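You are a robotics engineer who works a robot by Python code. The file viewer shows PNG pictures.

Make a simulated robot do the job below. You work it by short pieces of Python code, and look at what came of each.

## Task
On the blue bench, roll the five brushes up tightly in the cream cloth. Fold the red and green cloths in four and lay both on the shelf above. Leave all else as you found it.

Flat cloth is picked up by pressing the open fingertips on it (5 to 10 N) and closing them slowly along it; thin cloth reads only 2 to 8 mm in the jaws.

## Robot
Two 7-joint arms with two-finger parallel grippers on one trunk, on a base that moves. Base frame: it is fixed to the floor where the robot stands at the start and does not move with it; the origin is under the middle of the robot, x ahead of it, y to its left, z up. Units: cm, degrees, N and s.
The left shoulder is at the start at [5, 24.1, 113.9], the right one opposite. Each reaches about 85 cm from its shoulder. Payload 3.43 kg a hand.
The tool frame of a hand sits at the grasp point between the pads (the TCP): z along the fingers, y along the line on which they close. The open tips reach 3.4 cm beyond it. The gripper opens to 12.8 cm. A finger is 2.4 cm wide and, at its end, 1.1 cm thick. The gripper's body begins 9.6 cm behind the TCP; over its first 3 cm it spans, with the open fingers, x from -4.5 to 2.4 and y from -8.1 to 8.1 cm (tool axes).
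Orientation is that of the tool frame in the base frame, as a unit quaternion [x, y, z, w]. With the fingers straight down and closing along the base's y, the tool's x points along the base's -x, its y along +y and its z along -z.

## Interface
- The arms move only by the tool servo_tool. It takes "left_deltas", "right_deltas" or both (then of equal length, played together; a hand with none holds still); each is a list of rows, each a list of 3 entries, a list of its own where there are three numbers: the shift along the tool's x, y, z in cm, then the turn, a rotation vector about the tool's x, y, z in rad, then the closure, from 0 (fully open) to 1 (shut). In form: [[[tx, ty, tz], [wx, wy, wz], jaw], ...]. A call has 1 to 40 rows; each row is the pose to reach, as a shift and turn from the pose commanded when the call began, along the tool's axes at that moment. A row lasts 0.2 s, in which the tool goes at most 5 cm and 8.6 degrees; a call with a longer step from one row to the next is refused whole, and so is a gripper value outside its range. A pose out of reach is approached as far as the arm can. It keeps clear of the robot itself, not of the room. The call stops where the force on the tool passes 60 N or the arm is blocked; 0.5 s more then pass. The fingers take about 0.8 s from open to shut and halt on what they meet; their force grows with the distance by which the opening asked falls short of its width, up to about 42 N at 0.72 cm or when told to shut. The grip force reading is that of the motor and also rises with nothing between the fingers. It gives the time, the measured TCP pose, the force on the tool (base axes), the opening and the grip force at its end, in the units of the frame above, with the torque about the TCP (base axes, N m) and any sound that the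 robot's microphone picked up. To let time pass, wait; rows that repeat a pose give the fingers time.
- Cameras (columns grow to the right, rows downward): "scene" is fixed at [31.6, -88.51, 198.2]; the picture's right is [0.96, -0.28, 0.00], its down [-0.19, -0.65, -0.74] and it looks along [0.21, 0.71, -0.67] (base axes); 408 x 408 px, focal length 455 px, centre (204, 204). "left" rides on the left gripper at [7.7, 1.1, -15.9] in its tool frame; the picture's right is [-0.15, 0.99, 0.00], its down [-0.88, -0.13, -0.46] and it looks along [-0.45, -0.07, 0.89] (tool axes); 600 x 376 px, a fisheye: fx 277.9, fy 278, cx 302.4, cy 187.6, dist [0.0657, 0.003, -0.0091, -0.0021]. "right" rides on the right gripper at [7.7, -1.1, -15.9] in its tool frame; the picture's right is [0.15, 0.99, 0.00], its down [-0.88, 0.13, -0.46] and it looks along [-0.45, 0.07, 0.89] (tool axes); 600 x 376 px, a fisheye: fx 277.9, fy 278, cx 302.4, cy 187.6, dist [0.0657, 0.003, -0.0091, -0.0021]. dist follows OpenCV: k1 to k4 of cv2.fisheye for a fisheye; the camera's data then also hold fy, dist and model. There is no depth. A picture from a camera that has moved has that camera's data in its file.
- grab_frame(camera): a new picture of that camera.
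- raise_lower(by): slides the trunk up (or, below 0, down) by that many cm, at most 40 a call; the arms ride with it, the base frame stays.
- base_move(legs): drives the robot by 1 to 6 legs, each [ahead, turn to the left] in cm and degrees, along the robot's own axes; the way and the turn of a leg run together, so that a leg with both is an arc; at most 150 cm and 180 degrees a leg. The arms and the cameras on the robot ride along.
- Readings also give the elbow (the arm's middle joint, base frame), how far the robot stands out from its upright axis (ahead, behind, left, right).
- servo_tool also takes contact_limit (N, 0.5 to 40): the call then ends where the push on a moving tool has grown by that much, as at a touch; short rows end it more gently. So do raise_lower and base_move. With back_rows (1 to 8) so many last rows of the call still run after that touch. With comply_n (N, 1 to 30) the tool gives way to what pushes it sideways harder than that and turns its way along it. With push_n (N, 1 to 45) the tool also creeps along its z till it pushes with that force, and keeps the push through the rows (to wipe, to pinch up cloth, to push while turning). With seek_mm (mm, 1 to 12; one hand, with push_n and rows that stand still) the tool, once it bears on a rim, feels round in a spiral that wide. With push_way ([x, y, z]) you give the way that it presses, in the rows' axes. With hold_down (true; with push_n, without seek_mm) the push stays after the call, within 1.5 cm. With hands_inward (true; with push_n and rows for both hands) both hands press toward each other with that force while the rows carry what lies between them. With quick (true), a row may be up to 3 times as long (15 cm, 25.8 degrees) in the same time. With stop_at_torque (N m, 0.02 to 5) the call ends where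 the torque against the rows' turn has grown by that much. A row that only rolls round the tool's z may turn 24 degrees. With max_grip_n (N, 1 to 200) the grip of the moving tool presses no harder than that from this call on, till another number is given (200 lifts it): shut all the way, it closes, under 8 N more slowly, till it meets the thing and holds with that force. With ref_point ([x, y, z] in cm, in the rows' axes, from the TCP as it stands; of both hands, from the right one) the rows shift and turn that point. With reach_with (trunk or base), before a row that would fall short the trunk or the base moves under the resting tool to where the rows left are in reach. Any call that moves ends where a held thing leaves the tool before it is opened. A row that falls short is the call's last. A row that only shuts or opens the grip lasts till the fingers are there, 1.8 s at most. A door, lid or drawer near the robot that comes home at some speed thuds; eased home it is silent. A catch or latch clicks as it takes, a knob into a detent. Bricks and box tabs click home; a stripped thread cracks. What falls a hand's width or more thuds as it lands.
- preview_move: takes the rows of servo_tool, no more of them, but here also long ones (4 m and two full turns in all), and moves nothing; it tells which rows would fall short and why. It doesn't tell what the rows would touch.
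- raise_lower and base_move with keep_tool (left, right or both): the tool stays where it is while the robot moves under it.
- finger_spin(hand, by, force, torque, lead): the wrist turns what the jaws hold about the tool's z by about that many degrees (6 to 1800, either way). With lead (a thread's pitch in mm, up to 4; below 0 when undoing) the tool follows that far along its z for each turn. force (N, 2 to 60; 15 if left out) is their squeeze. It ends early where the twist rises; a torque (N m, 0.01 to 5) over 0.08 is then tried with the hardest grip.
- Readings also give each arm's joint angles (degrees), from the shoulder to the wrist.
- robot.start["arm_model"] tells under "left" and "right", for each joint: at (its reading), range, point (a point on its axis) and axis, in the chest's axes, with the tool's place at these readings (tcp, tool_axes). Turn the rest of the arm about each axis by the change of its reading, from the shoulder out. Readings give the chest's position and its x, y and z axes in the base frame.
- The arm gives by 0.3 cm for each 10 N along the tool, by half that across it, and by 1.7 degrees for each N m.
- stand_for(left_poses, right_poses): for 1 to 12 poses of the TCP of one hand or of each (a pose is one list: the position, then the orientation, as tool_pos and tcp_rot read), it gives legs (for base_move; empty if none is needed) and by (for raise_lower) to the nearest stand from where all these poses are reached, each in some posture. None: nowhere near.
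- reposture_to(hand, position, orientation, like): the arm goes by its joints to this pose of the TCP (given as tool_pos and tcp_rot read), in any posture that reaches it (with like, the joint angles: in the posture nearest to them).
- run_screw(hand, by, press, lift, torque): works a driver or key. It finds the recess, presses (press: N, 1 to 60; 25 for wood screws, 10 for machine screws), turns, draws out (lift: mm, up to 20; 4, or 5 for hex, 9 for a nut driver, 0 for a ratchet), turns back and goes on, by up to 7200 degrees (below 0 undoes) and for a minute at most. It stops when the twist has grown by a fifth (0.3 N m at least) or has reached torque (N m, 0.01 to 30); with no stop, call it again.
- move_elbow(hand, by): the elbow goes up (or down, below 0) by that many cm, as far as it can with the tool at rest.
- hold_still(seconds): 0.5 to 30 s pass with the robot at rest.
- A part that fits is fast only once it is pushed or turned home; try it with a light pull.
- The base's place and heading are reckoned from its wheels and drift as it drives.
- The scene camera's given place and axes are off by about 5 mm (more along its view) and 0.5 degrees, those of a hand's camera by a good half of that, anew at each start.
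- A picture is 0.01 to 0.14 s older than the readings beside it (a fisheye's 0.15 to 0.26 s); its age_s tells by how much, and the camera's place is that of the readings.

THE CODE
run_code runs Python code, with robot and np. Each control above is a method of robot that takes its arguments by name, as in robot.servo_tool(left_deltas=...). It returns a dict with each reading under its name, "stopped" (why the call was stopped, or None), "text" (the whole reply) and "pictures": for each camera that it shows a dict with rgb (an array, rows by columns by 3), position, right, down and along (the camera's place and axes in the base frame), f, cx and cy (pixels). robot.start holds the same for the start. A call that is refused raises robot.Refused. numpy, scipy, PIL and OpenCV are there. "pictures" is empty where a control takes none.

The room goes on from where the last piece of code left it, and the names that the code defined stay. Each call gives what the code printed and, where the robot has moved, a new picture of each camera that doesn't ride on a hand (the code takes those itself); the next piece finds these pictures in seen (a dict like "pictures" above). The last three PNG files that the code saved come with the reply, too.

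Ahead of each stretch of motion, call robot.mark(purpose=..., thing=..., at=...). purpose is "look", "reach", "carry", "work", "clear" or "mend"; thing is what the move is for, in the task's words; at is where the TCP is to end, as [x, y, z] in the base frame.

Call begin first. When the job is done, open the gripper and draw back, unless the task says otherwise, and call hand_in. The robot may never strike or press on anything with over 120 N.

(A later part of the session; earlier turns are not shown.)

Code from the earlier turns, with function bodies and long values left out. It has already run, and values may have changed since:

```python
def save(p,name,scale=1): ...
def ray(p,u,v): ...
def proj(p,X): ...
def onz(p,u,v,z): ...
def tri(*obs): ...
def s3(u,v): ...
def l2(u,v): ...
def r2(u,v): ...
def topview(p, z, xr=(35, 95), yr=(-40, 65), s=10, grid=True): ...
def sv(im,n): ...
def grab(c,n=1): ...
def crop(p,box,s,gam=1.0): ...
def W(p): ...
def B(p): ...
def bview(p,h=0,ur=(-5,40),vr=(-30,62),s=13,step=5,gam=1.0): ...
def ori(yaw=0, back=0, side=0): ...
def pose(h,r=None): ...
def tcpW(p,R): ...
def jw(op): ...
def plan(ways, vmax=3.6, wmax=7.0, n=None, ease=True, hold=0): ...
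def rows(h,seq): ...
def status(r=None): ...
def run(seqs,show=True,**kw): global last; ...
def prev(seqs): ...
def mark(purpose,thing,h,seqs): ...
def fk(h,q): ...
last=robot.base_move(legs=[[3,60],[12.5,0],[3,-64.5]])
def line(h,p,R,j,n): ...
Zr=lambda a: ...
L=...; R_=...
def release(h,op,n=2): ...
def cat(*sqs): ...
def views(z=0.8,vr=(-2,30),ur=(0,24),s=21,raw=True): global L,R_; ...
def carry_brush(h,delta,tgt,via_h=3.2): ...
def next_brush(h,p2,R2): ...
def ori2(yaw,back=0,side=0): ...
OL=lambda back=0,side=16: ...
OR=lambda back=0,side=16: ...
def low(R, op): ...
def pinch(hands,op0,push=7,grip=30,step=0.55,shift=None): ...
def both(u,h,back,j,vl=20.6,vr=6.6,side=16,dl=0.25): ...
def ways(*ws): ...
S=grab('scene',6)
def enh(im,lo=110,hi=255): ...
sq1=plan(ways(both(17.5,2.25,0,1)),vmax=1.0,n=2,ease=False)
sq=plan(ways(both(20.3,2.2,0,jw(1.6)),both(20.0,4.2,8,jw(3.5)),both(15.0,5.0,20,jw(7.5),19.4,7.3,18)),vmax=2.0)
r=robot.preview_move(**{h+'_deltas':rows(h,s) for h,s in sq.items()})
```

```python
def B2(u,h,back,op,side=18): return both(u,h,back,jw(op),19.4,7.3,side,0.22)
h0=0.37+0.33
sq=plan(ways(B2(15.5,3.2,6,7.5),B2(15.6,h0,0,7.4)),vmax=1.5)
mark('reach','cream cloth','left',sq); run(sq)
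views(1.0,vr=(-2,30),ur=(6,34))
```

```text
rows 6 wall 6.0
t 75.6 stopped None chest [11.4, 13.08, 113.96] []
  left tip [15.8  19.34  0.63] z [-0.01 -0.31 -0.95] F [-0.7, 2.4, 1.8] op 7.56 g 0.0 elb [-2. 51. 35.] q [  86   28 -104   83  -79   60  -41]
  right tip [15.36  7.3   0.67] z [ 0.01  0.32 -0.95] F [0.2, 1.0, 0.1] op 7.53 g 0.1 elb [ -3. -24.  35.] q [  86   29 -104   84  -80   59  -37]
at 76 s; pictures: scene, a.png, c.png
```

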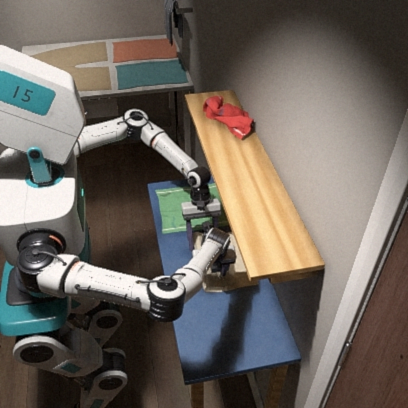

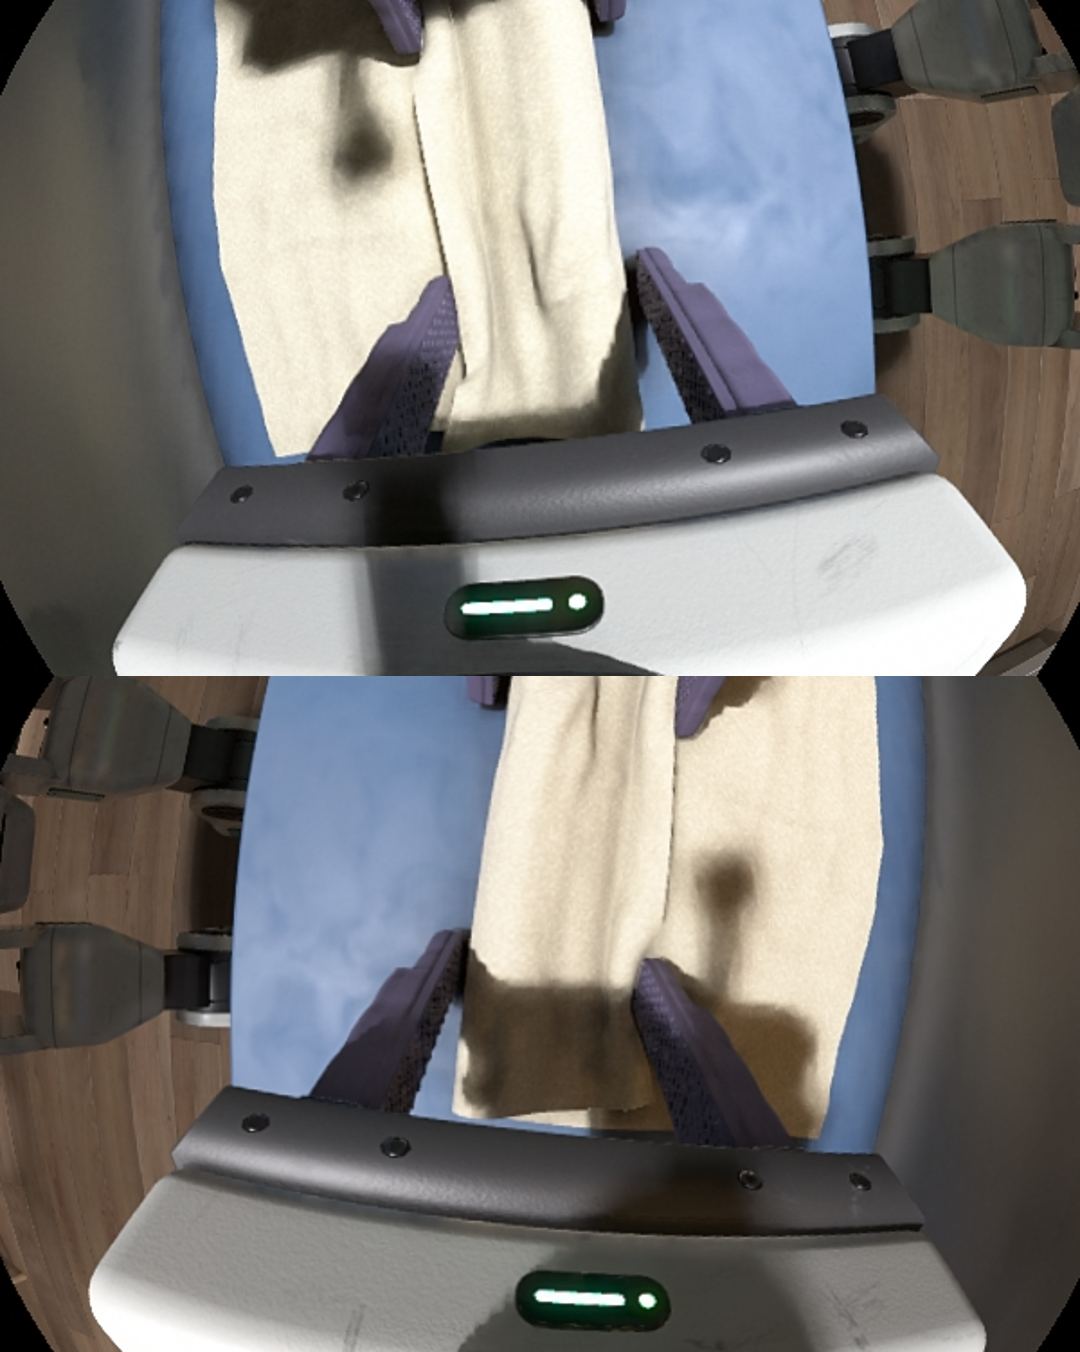

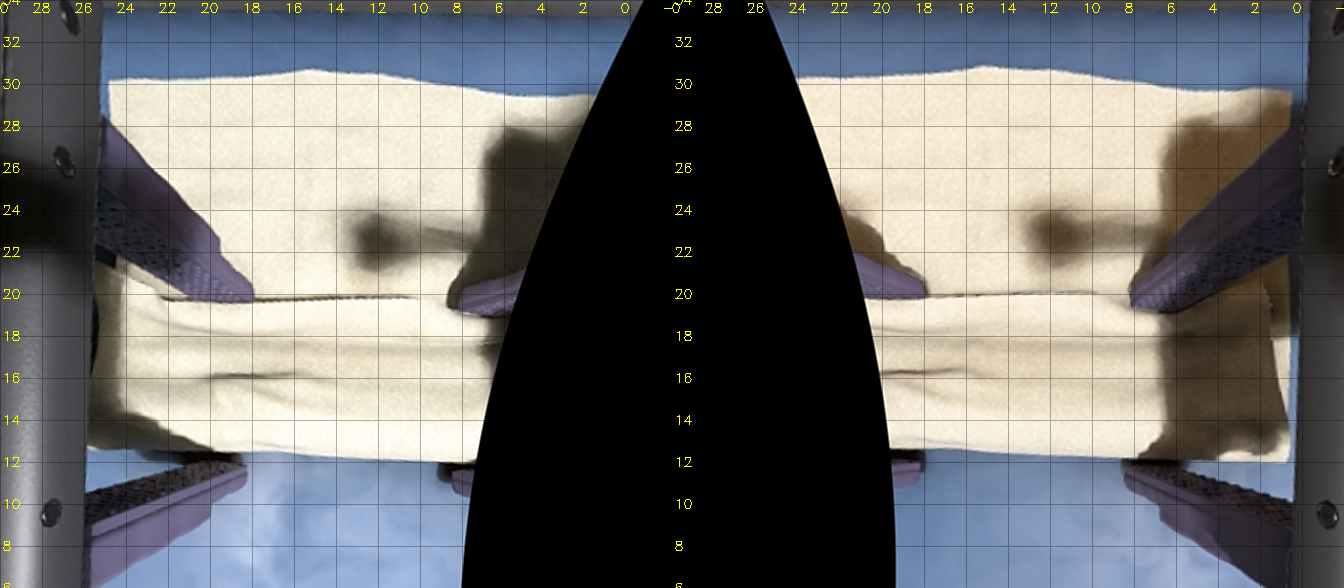

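```python
def seq(lst): 
    w=ways(*lst); return {h:[(np.array(p,float),R,j) for p,R,j in w[h]] for h in w}
ops=np.linspace(7.4,2.9,9)[1:]
sq=seq([B2(12.0+o/2,h0,0,o) for o in ops]+[B2(12.0+1.45,h0,0,2.9)]*2)
mark('work','cream cloth','left',sq); run(sq,max_grip_n=14)
views(1.5,vr=(-2,30),ur=(6,34))
```

```text
rows 10 wall 22.0
t 78.2 stopped None chest [11.38, 13.09, 114.04] []
  left tip [13.78 19.46  0.77] z [-0.01 -0.3  -0.95] F [2.7, 1.6, 1.3] op 4.09 g 4.2 elb [-2. 51. 35.] q [  87   30 -105   89  -81   59  -36]
  right tip [13.26  7.26  0.8 ] z [ 0.01  0.31 -0.95] F [0.7, 0.5, 0.2] op 4.17 g 5.6 elb [ -3. -25.  36.] q [  88   30 -106   90  -82   57  -33]
at 78 s; pictures: scene, a.png, c.png
```

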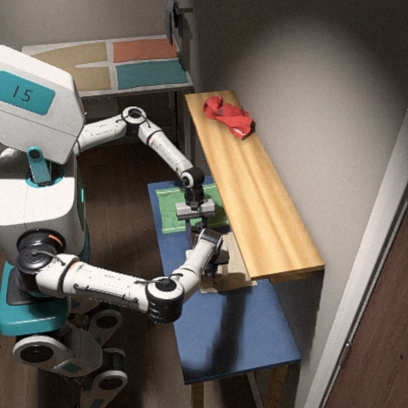

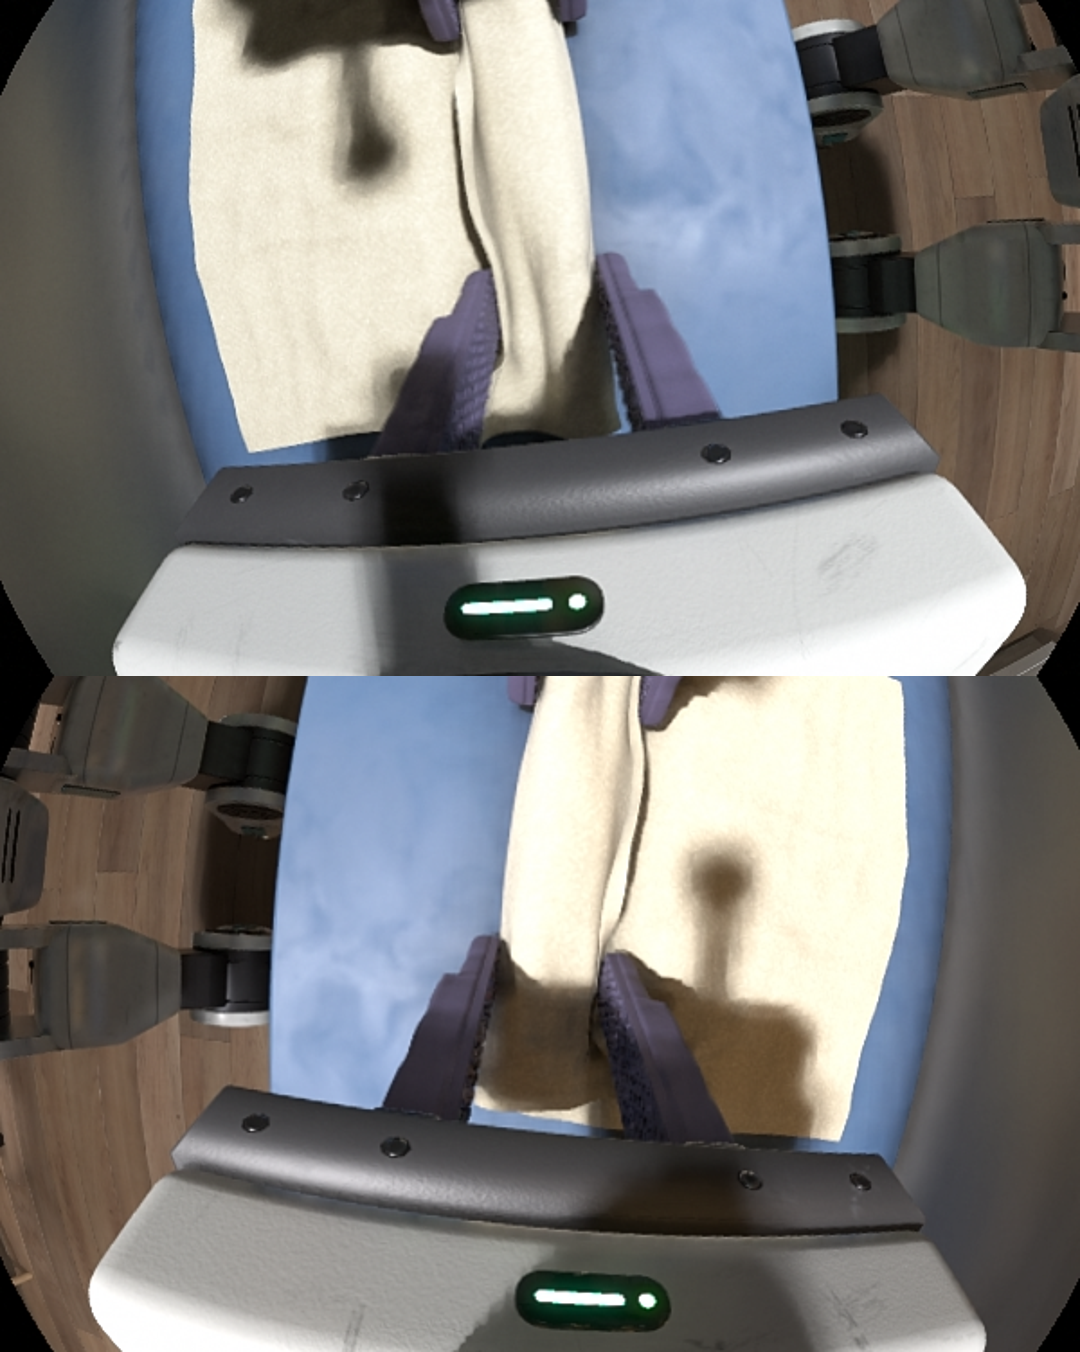

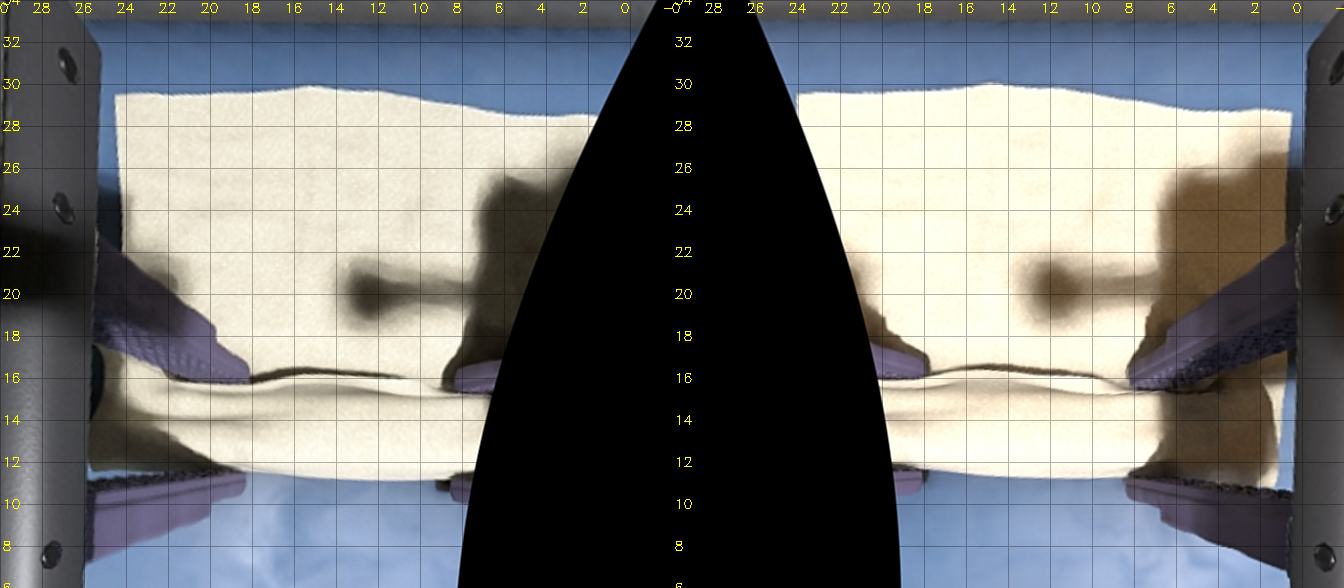

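```python
sq=seq([B2(13.45,h0+0.08,0,3.0)]*3)
run(sq,max_grip_n=24)
views(1.5,vr=(-2,30),ur=(6,34))
```

```text
rows 3 wall 40.6
t 81.5 stopped None chest [11.37, 13.1, 114.03] []
  left tip [13.61 19.44  0.87] z [-0.01 -0.31 -0.95] F [2.3, 2.2, 4.5] op 3.71 g 23.6 elb [-2. 52. 35.] q [  87   31 -105   89  -81   58  -36]
  right tip [13.2   7.23  0.85] z [ 0.01  0.31 -0.95] F [1.3, 0.2, 1.3] op 3.81 g 23.7 elb [ -3. -25.  36.] q [  88   30 -106   90  -82   57  -33]
at 82 s; pictures: scene, a.png, c.png
```

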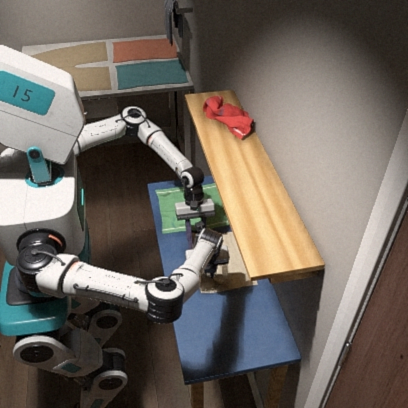

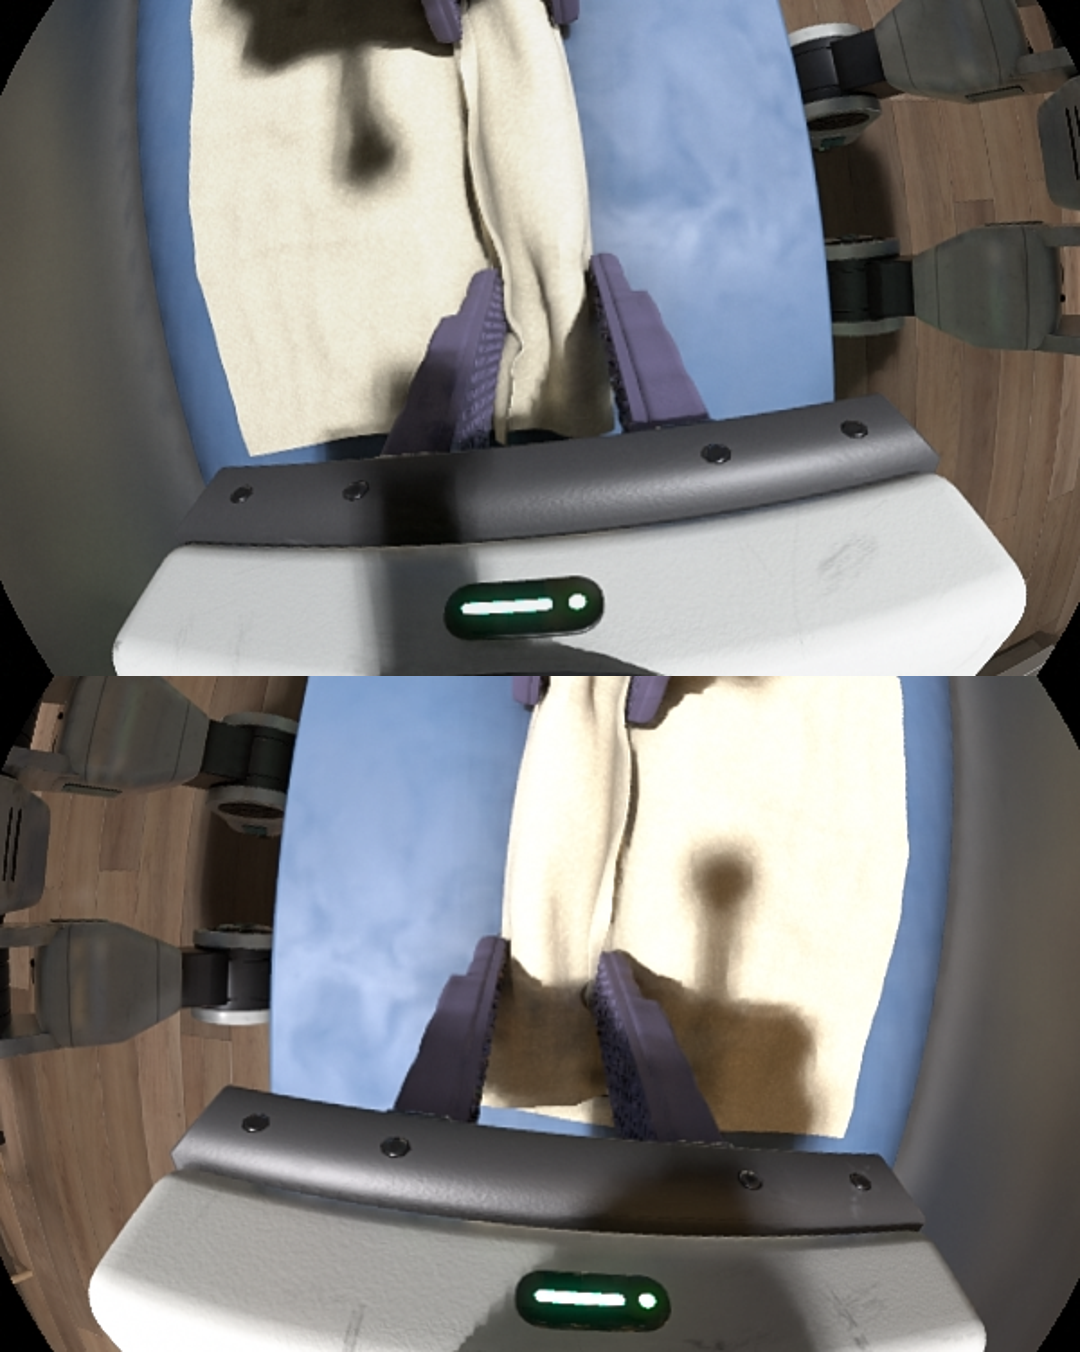

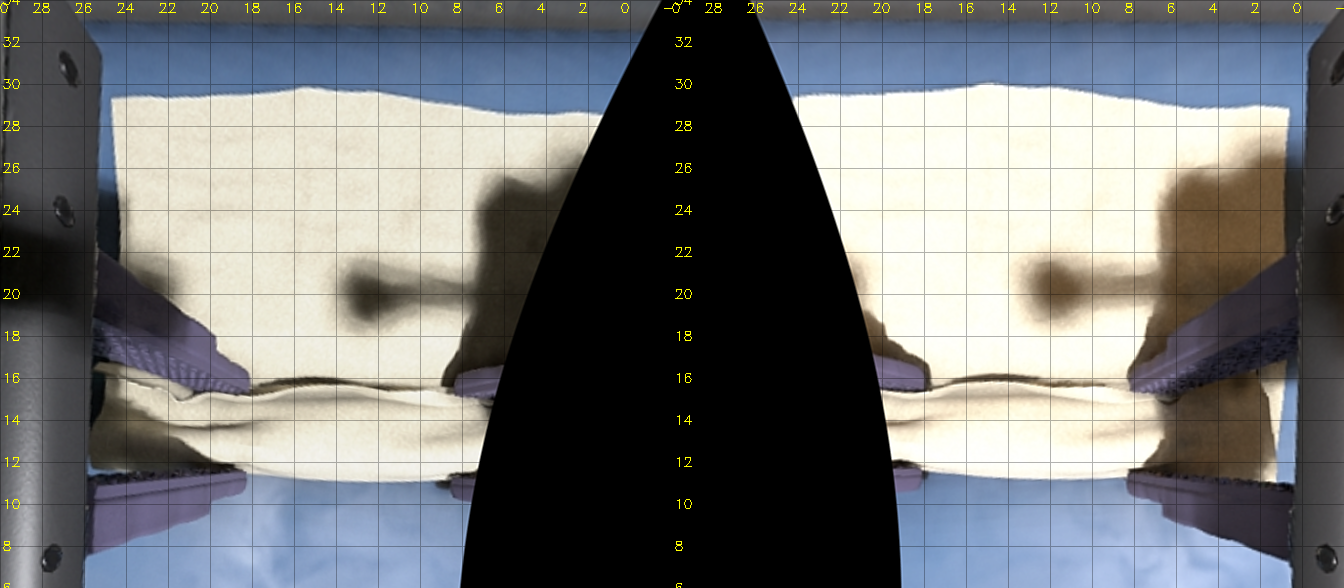

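```python
def stroke(u0,u1,b0,b1,op,n,clear=0.3,j=None,hmin=0):
    out=[]
    for t in np.arange(1,n+1)/n:
        b=b0+(b1-b0)*t; s=1-(1-t)**1.7
        h=max(hmin,clear+low(OL(b,18),op))
        w=both(u0+(u1-u0)*s,h,b,j if j is not None else jw(op),19.4,7.3,18,0.22); out.append(w)
    return seq(out)
for b in (-45,-50,-55,-60):
    sq=stroke(13.45,5.5,0,b,3.75,10,0.4,jw(3.0)); print(b); prev(sq)
```

```text
-45
every row is in reach
-50
every row is in reach
-55
every row is in reach
-60
left hand would fall short: row 10 (row 10: joint 6 at its end (1 is at the shoulder); short by 0.2 cm and 6.0 degrees; no clear posture reaches the last pose from here; it does with the base 10.0 cm ahead and 0.0 to the left; it does with the tool turned by [5.0, -29.0, 5.0] degrees about the base axes; with reach_with the robot looks for a place from which the rows are in reach)
right hand would fall short: row 10 (row 10: joint 6 at its end (1 is at the shoulder); short by 0.1 cm and 4.0 degrees; the last pose is in reach with the trunk moved by -10.0 cm; with reach_with the robot looks for a place from which the rows are in reach)
at 83 s; pictures: scene
```

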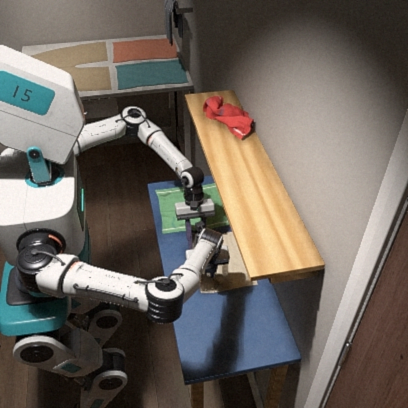

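```python
sq=stroke(13.45,5.8,0,-52,3.75,11,0.45,jw(3.0))
mark('work','cream cloth','left',sq); run(sq)
views(1.5,vr=(-2,30),ur=(-2,26))
S=grab('scene',4); sv(crop(S,(155,215,265,305),10,0.8),'b.png')
```

```text
rows 11 wall 18.0
t 84.1 stopped stopped in row 5 (left hand): the held thing left the tool; the commanded pose is now the measured one chest [11.42, 13.08, 114.03] []
  left tip [10.24 19.33  1.75] z [-0.27 -0.3  -0.92] F [0.7, 1.7, 0.4] op 2.9 g 0.1 elb [-1. 50. 34.] q [  85   26 -102   79  -68   72  -43]
  right tip [9.74 7.38 1.48] z [-0.25  0.32 -0.91] F [0.6, 0.1, -1.5] op 2.87 g 0.2 elb [ -3. -23.  34.] q [  85   27 -103   80  -67   70  -40]
at 84 s; pictures: scene, a.png, c.png, b.png
```

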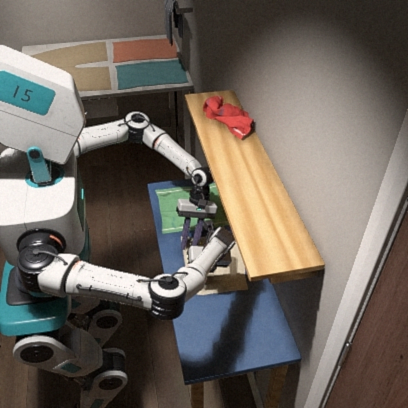

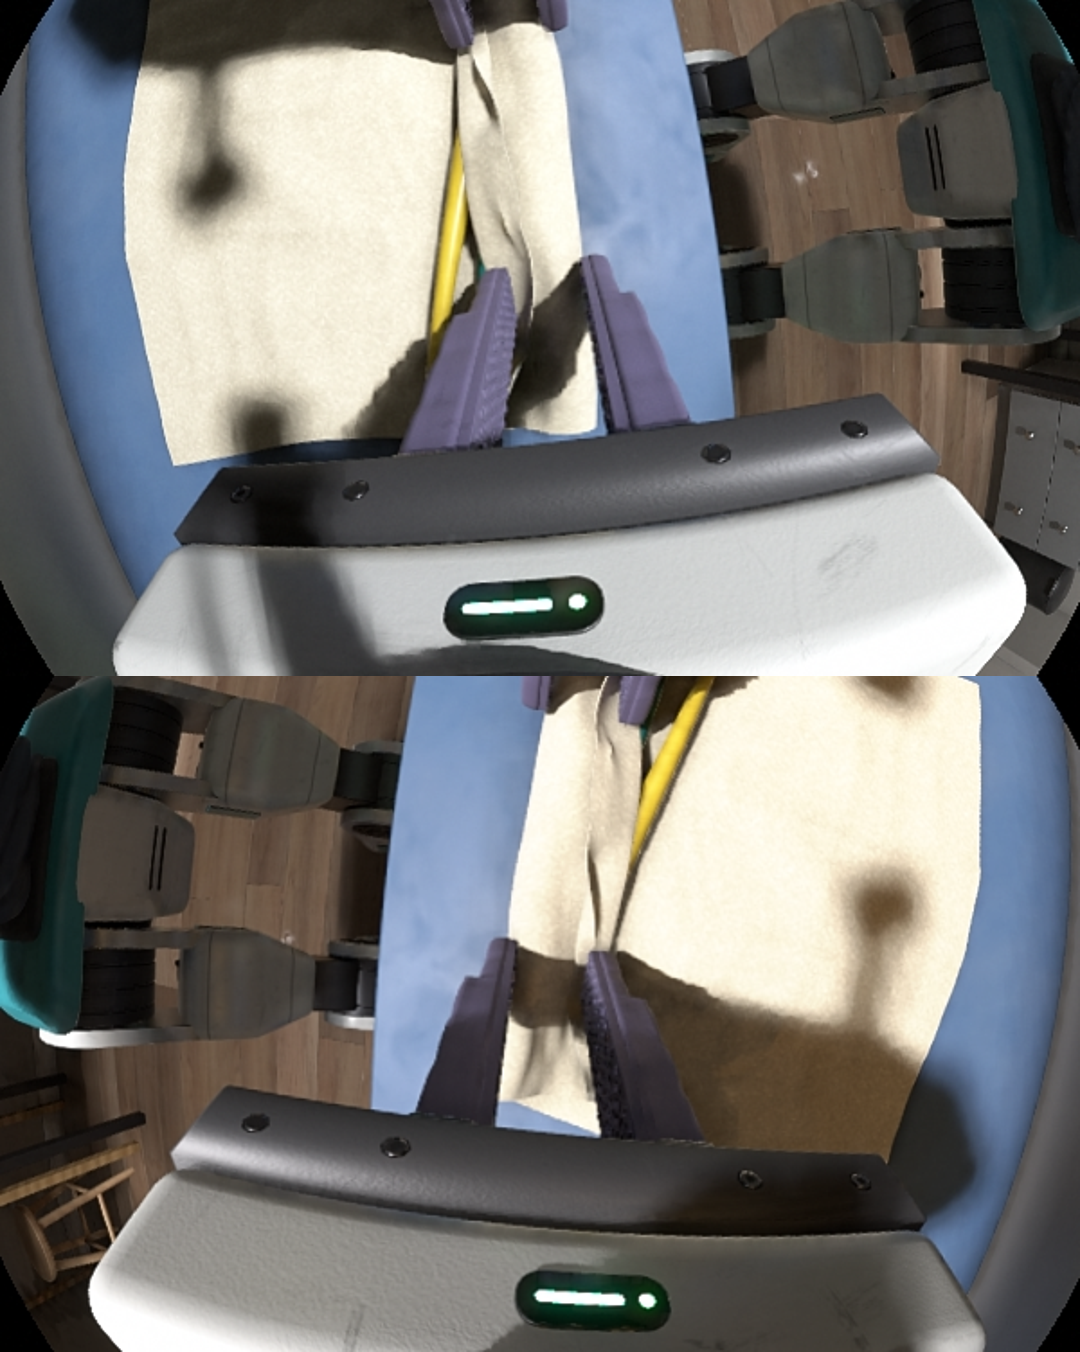

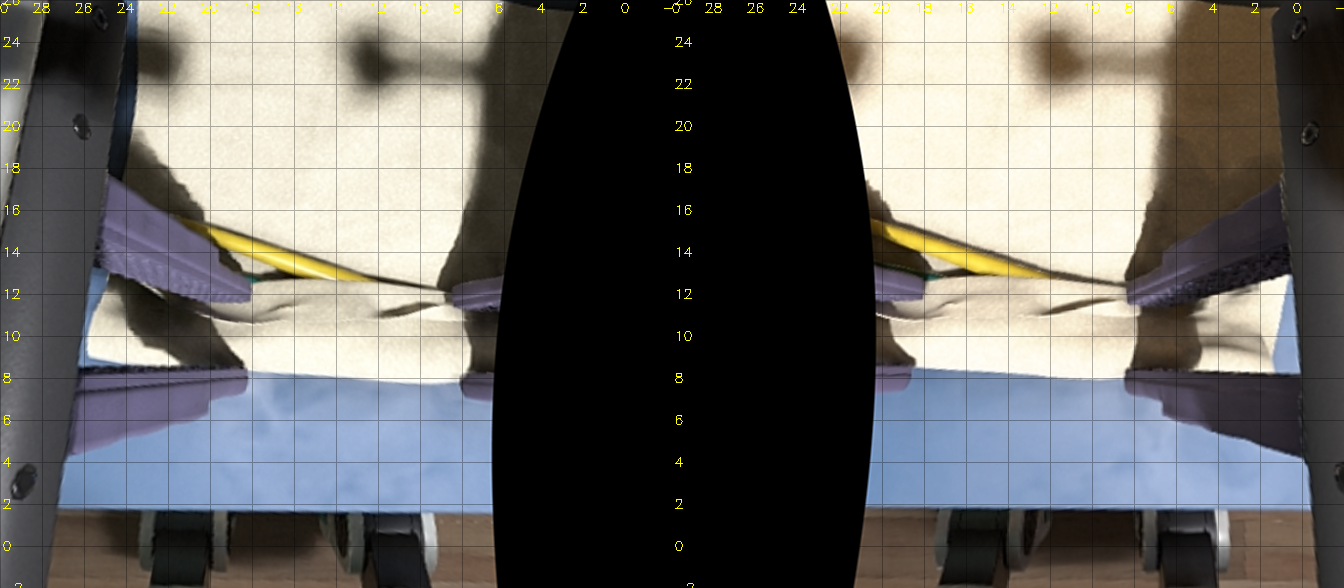

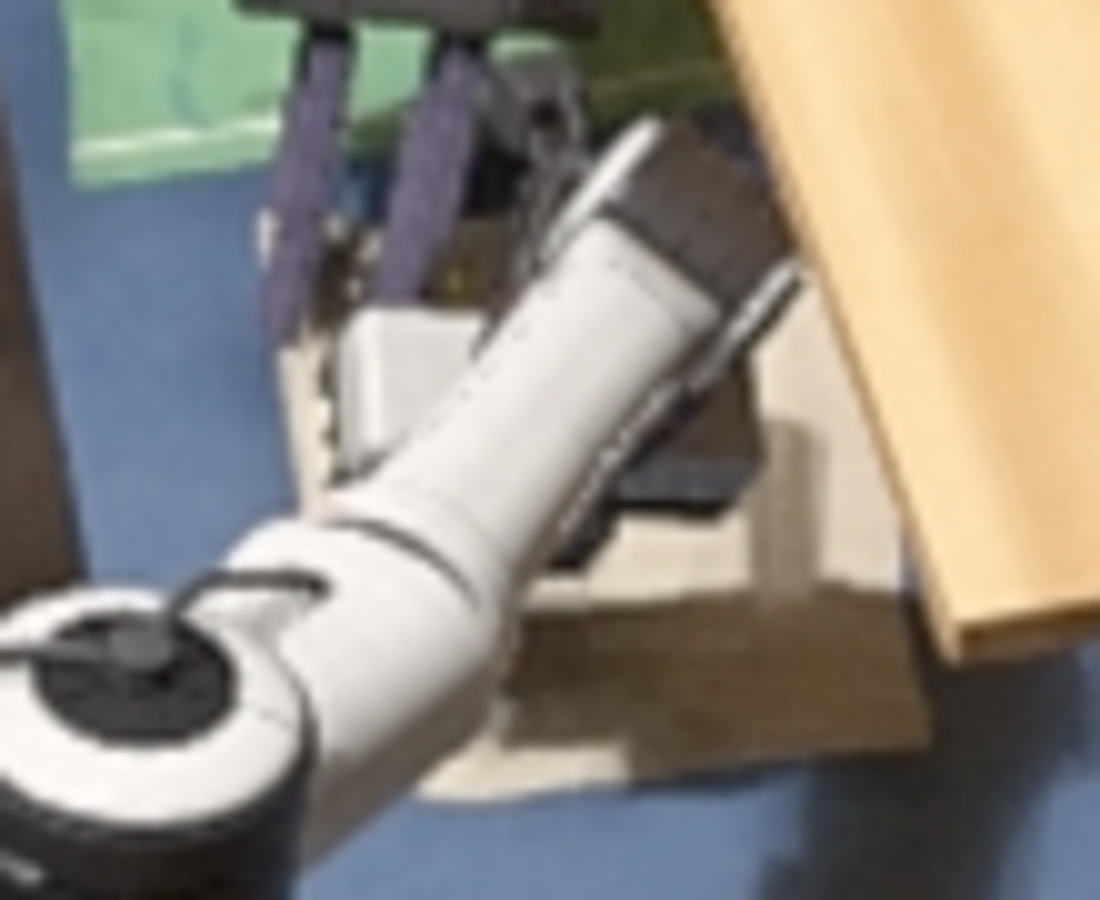

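```python
sq=plan(ways(B2(10.5,3.5,-10,4),B2(13.5,6,0,4)),vmax=2.5)
mark('mend','cream cloth','left',sq); run(sq,max_grip_n=30)
views(1.0,vr=(-2,30),ur=(2,30))
```

```text
rows 5 wall 11.2
t 85.8 stopped None chest [11.4, 13.08, 114.03] []
  left tip [13.77 19.45  5.98] z [-0.01 -0.31 -0.95] F [-0.9, 0.3, -0.2] op 3.99 g 0.0 elb [-2. 52. 37.] q [  92   32 -102   91  -78   64  -36]
  right tip [13.27  7.33  5.96] z [ 0.01  0.31 -0.95] F [-1.2, 0.6, -1.4] op 3.99 g 0.0 elb [ -4. -25.  38.] q [  92   32 -103   93  -79   63  -32]
at 86 s; pictures: scene, a.png, c.png
```

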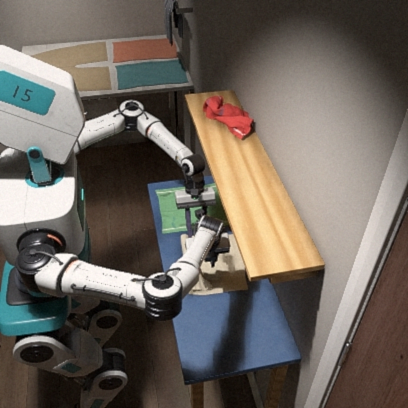

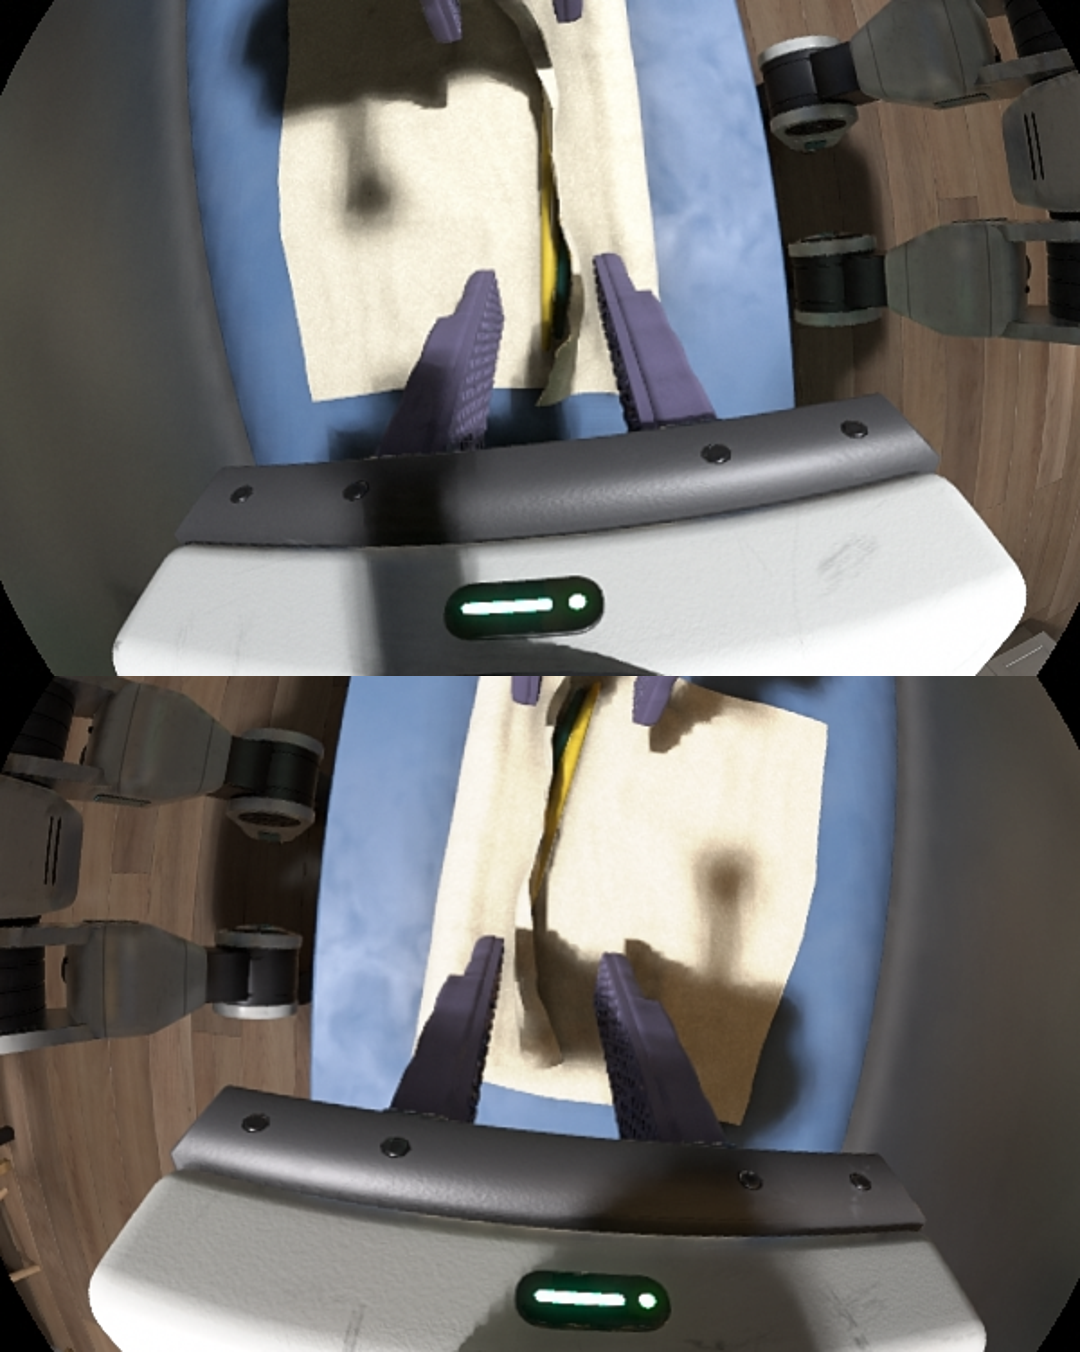

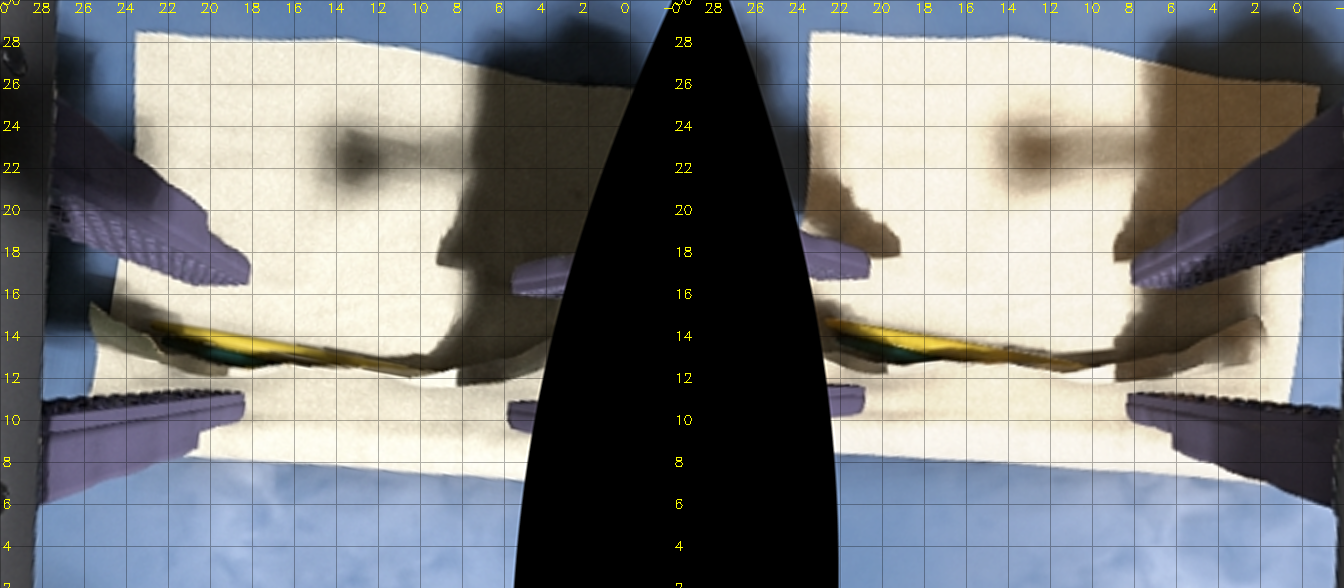

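```python
def pair(u,v,h,back,op,yaw=-5,sep=13,side=17,j=None):
    Z=Zr(yaw); c=np.array([u,v,h]); d=Z.apply([0,sep/2,0]); j=jw(op) if j is None else j
    return {'left':(c+d,Z*ori(90,back,side),j),'right':(c-d,Z*ori(-90,back,-side),j)}
hh=low(ori(90,0,17),3.2)+0.25
sq=plan(ways(pair(12.2,12.9,3.0,0,3.2),pair(13.5,12.8,2.45,0,3.2),pair(18,12.4,2.3,0,3.2),pair(23.4,11.9,1.6,0,3.2),pair(23.8,11.9,hh,0,3.2)),vmax=2.0)
r=robot.preview_move(**{h+'_deltas':rows(h,s) for h,s in sq.items()}); print(r['text'])
if 'every row' in r['text']:
    mark('reach','cream cloth','left',sq); run(sq)
def clearance():
    for h in ('left','right'):
        q=last[h+'_joint angles']; t,R,pts=fk(h,q)
        Rc=np.array(last['chest axes']); c=np.array(last['chest position'])
        # chest axes are rows or columns: take what fits
        best=min([(np.linalg.norm(M@t+c-last[h+'_tool_pos']),i) for i,M in enumerate([Rc,Rc.T])])
        M=[Rc,Rc.T][best[1]]; e=B(M@pts[3]+c); w=B(M@pts[5]+c)
        seg=np.array([e+(w-e)*s for s in np.linspace(0,1,30)])
        du=np.maximum(16-seg[:,0],0); dh=np.maximum(np.maximum(37.5-seg[:,2],seg[:,2]-40),0)
        print(h,'fit',np.round(best,2),'elbow',e.round(0),'wrist',w.round(0),'axis to shelf',np.hypot(du,dh).min().round(1))
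clearance()
views(0.8,vr=(-4,28),ur=(2,32))
```

```text
every row is in reach
rows 10 wall 11.0
t 88.1 stopped None chest [11.41, 13.08, 114.32] []
  left tip [24.38 18.42  0.59] z [-0.03 -0.29 -0.96] F [1.1, 1.5, 1.9] op 3.18 g 0.0 elb [ 0. 42. 33.] q [ 82  12 -98  48 -74  69 -63]
  right tip [23.22  5.4   0.6 ] z [ 0.02  0.29 -0.96] F [0.0, 0.9, -0.1] op 3.18 g 0.1 elb [ -1. -19.  34.] q [  84   20 -101   59  -75   64  -51]
left fit [0.05 1.  ] elbow [ 0. 42. 33.] wrist [25. 26. 26.] axis to shelf 8.4
right fit [0.06 1.  ] elbow [ -1. -19.  34.] wrist [23. -3. 26.] axis to shelf 8.7
at 88 s; pictures: scene, a.png, c.png
```

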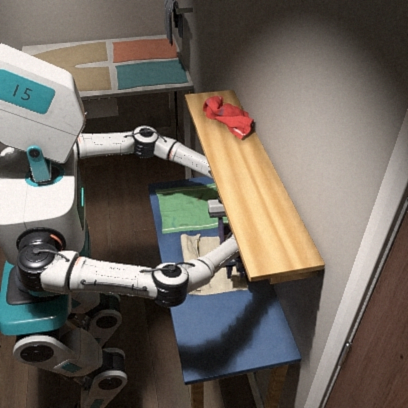

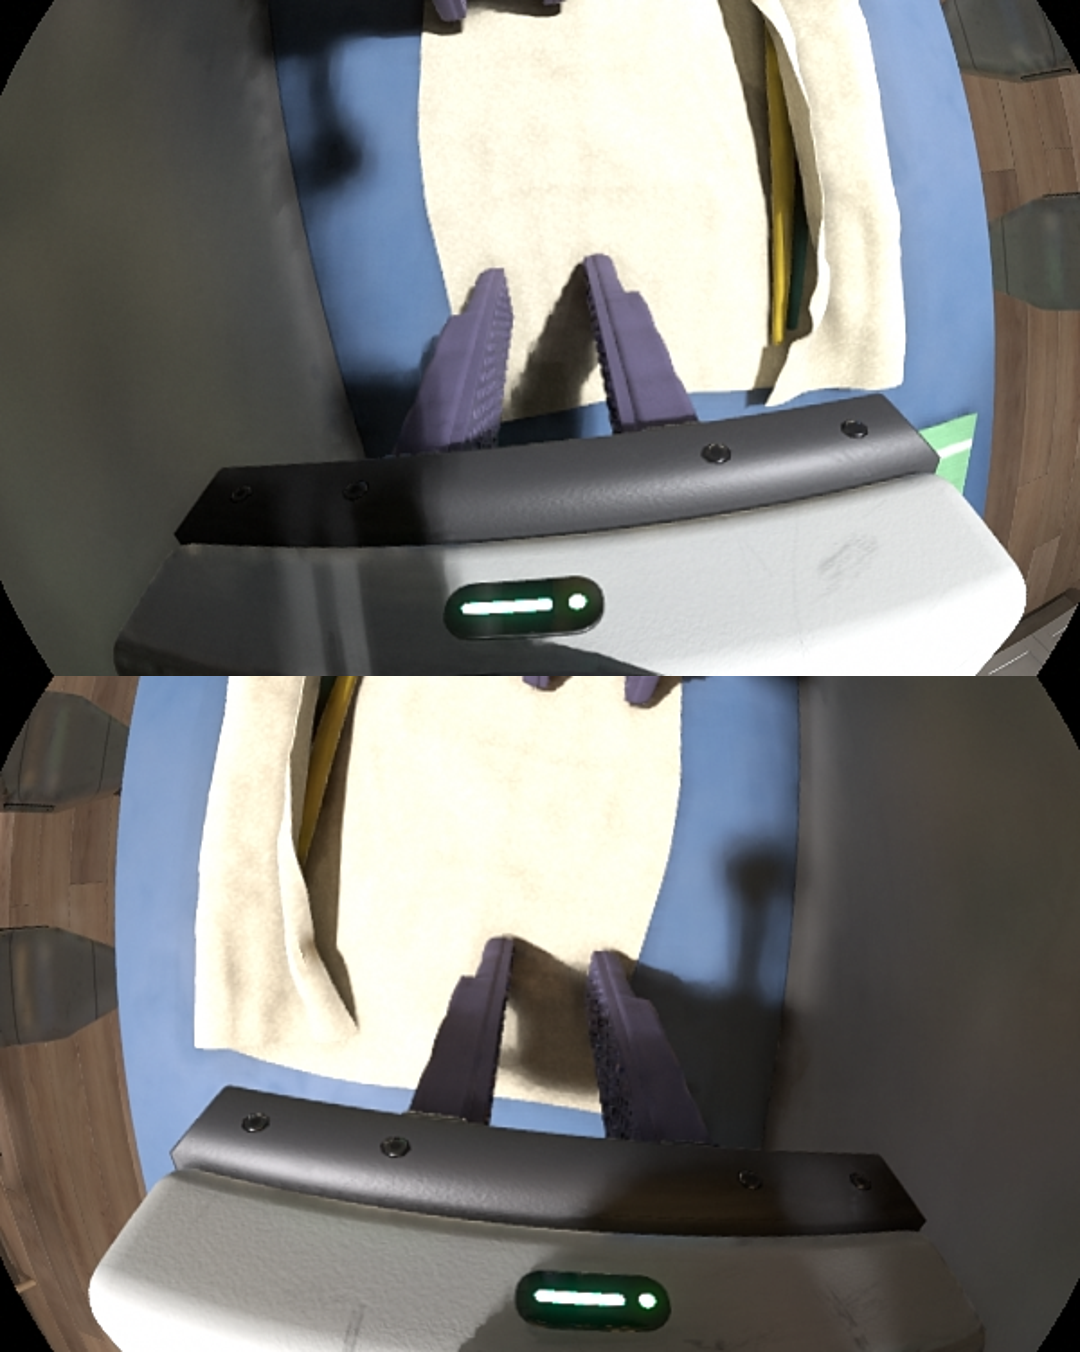

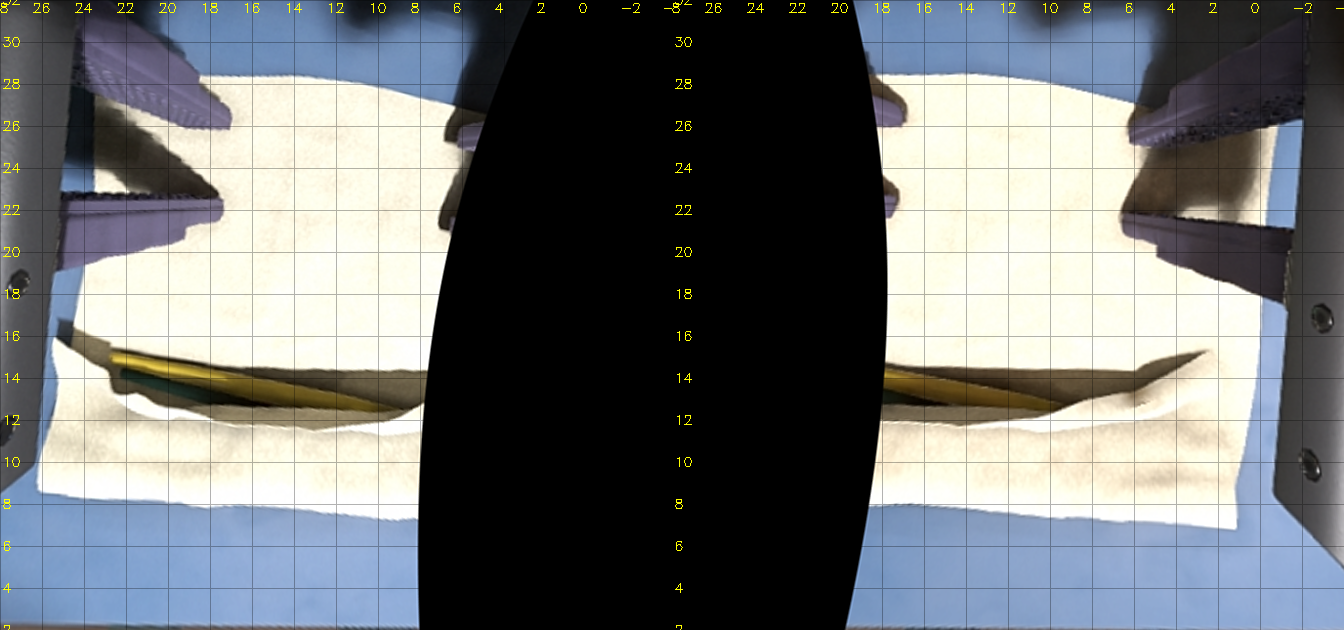

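```python
robot.mark(purpose='work',thing='cream cloth',at=list(tcpW(*pose('left')).round(1)))
r=pinch(['left','right'],3.2,push=6)
if min(last['left_opening'],last['right_opening'])>0.1:
    sq=plan(ways(pair(22.5,12.0,2.6,5,0),pair(18,12.4,4.6,14,0),pair(12,12.9,5.6,14,0),pair(7.5,13.3,5.2,6,0)),vmax=1.8)
    r=robot.preview_move(**{h+'_deltas':rows(h,s) for h,s in sq.items()}); print(r['text'])
    mark('work','cream cloth','left',sq); run(sq)
views(1.2,vr=(-4,28),ur=(-4,26))
```

```text
rows 9 wall 32.3
t 92.2 stopped None chest [11.27, 13.09, 114.33] []
  left tip [24.43 18.34  0.51] z [-0.02 -0.29 -0.96] F [0.8, 1.5, 6.8] op 0.56 g 28.2 elb [ 0. 42. 33.] q [ 82  12 -98  48 -74  69 -62]
  right tip [23.25  5.49  0.46] z [ 0.03  0.29 -0.96] F [-1.0, -0.4, 7.0] op 0.21 g 25.9 elb [ -1. -19.  34.] q [  84   19 -101   59  -75   64  -51]
every row is in reach
rows 13 wall 21.7
t 95.2 stopped None chest [11.39, 13.09, 114.02] []
  left tip [ 8.04 19.85  4.96] z [ 0.07 -0.3  -0.95] F [1.5, -1.1, 2.4] op 0.56 g 28.4 elb [-4. 55. 38.] q [  93   38 -106  110  -91   58  -24]
  right tip [6.93 6.83 4.7 ] z [ 0.13  0.28 -0.95] F [1.7, 2.9, -0.6] op 0.21 g 25.1 elb [ -6. -28.  39.] q [  95   38 -109  115  -97   56   -8]
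at 95 s; pictures: scene, a.png, c.png
```

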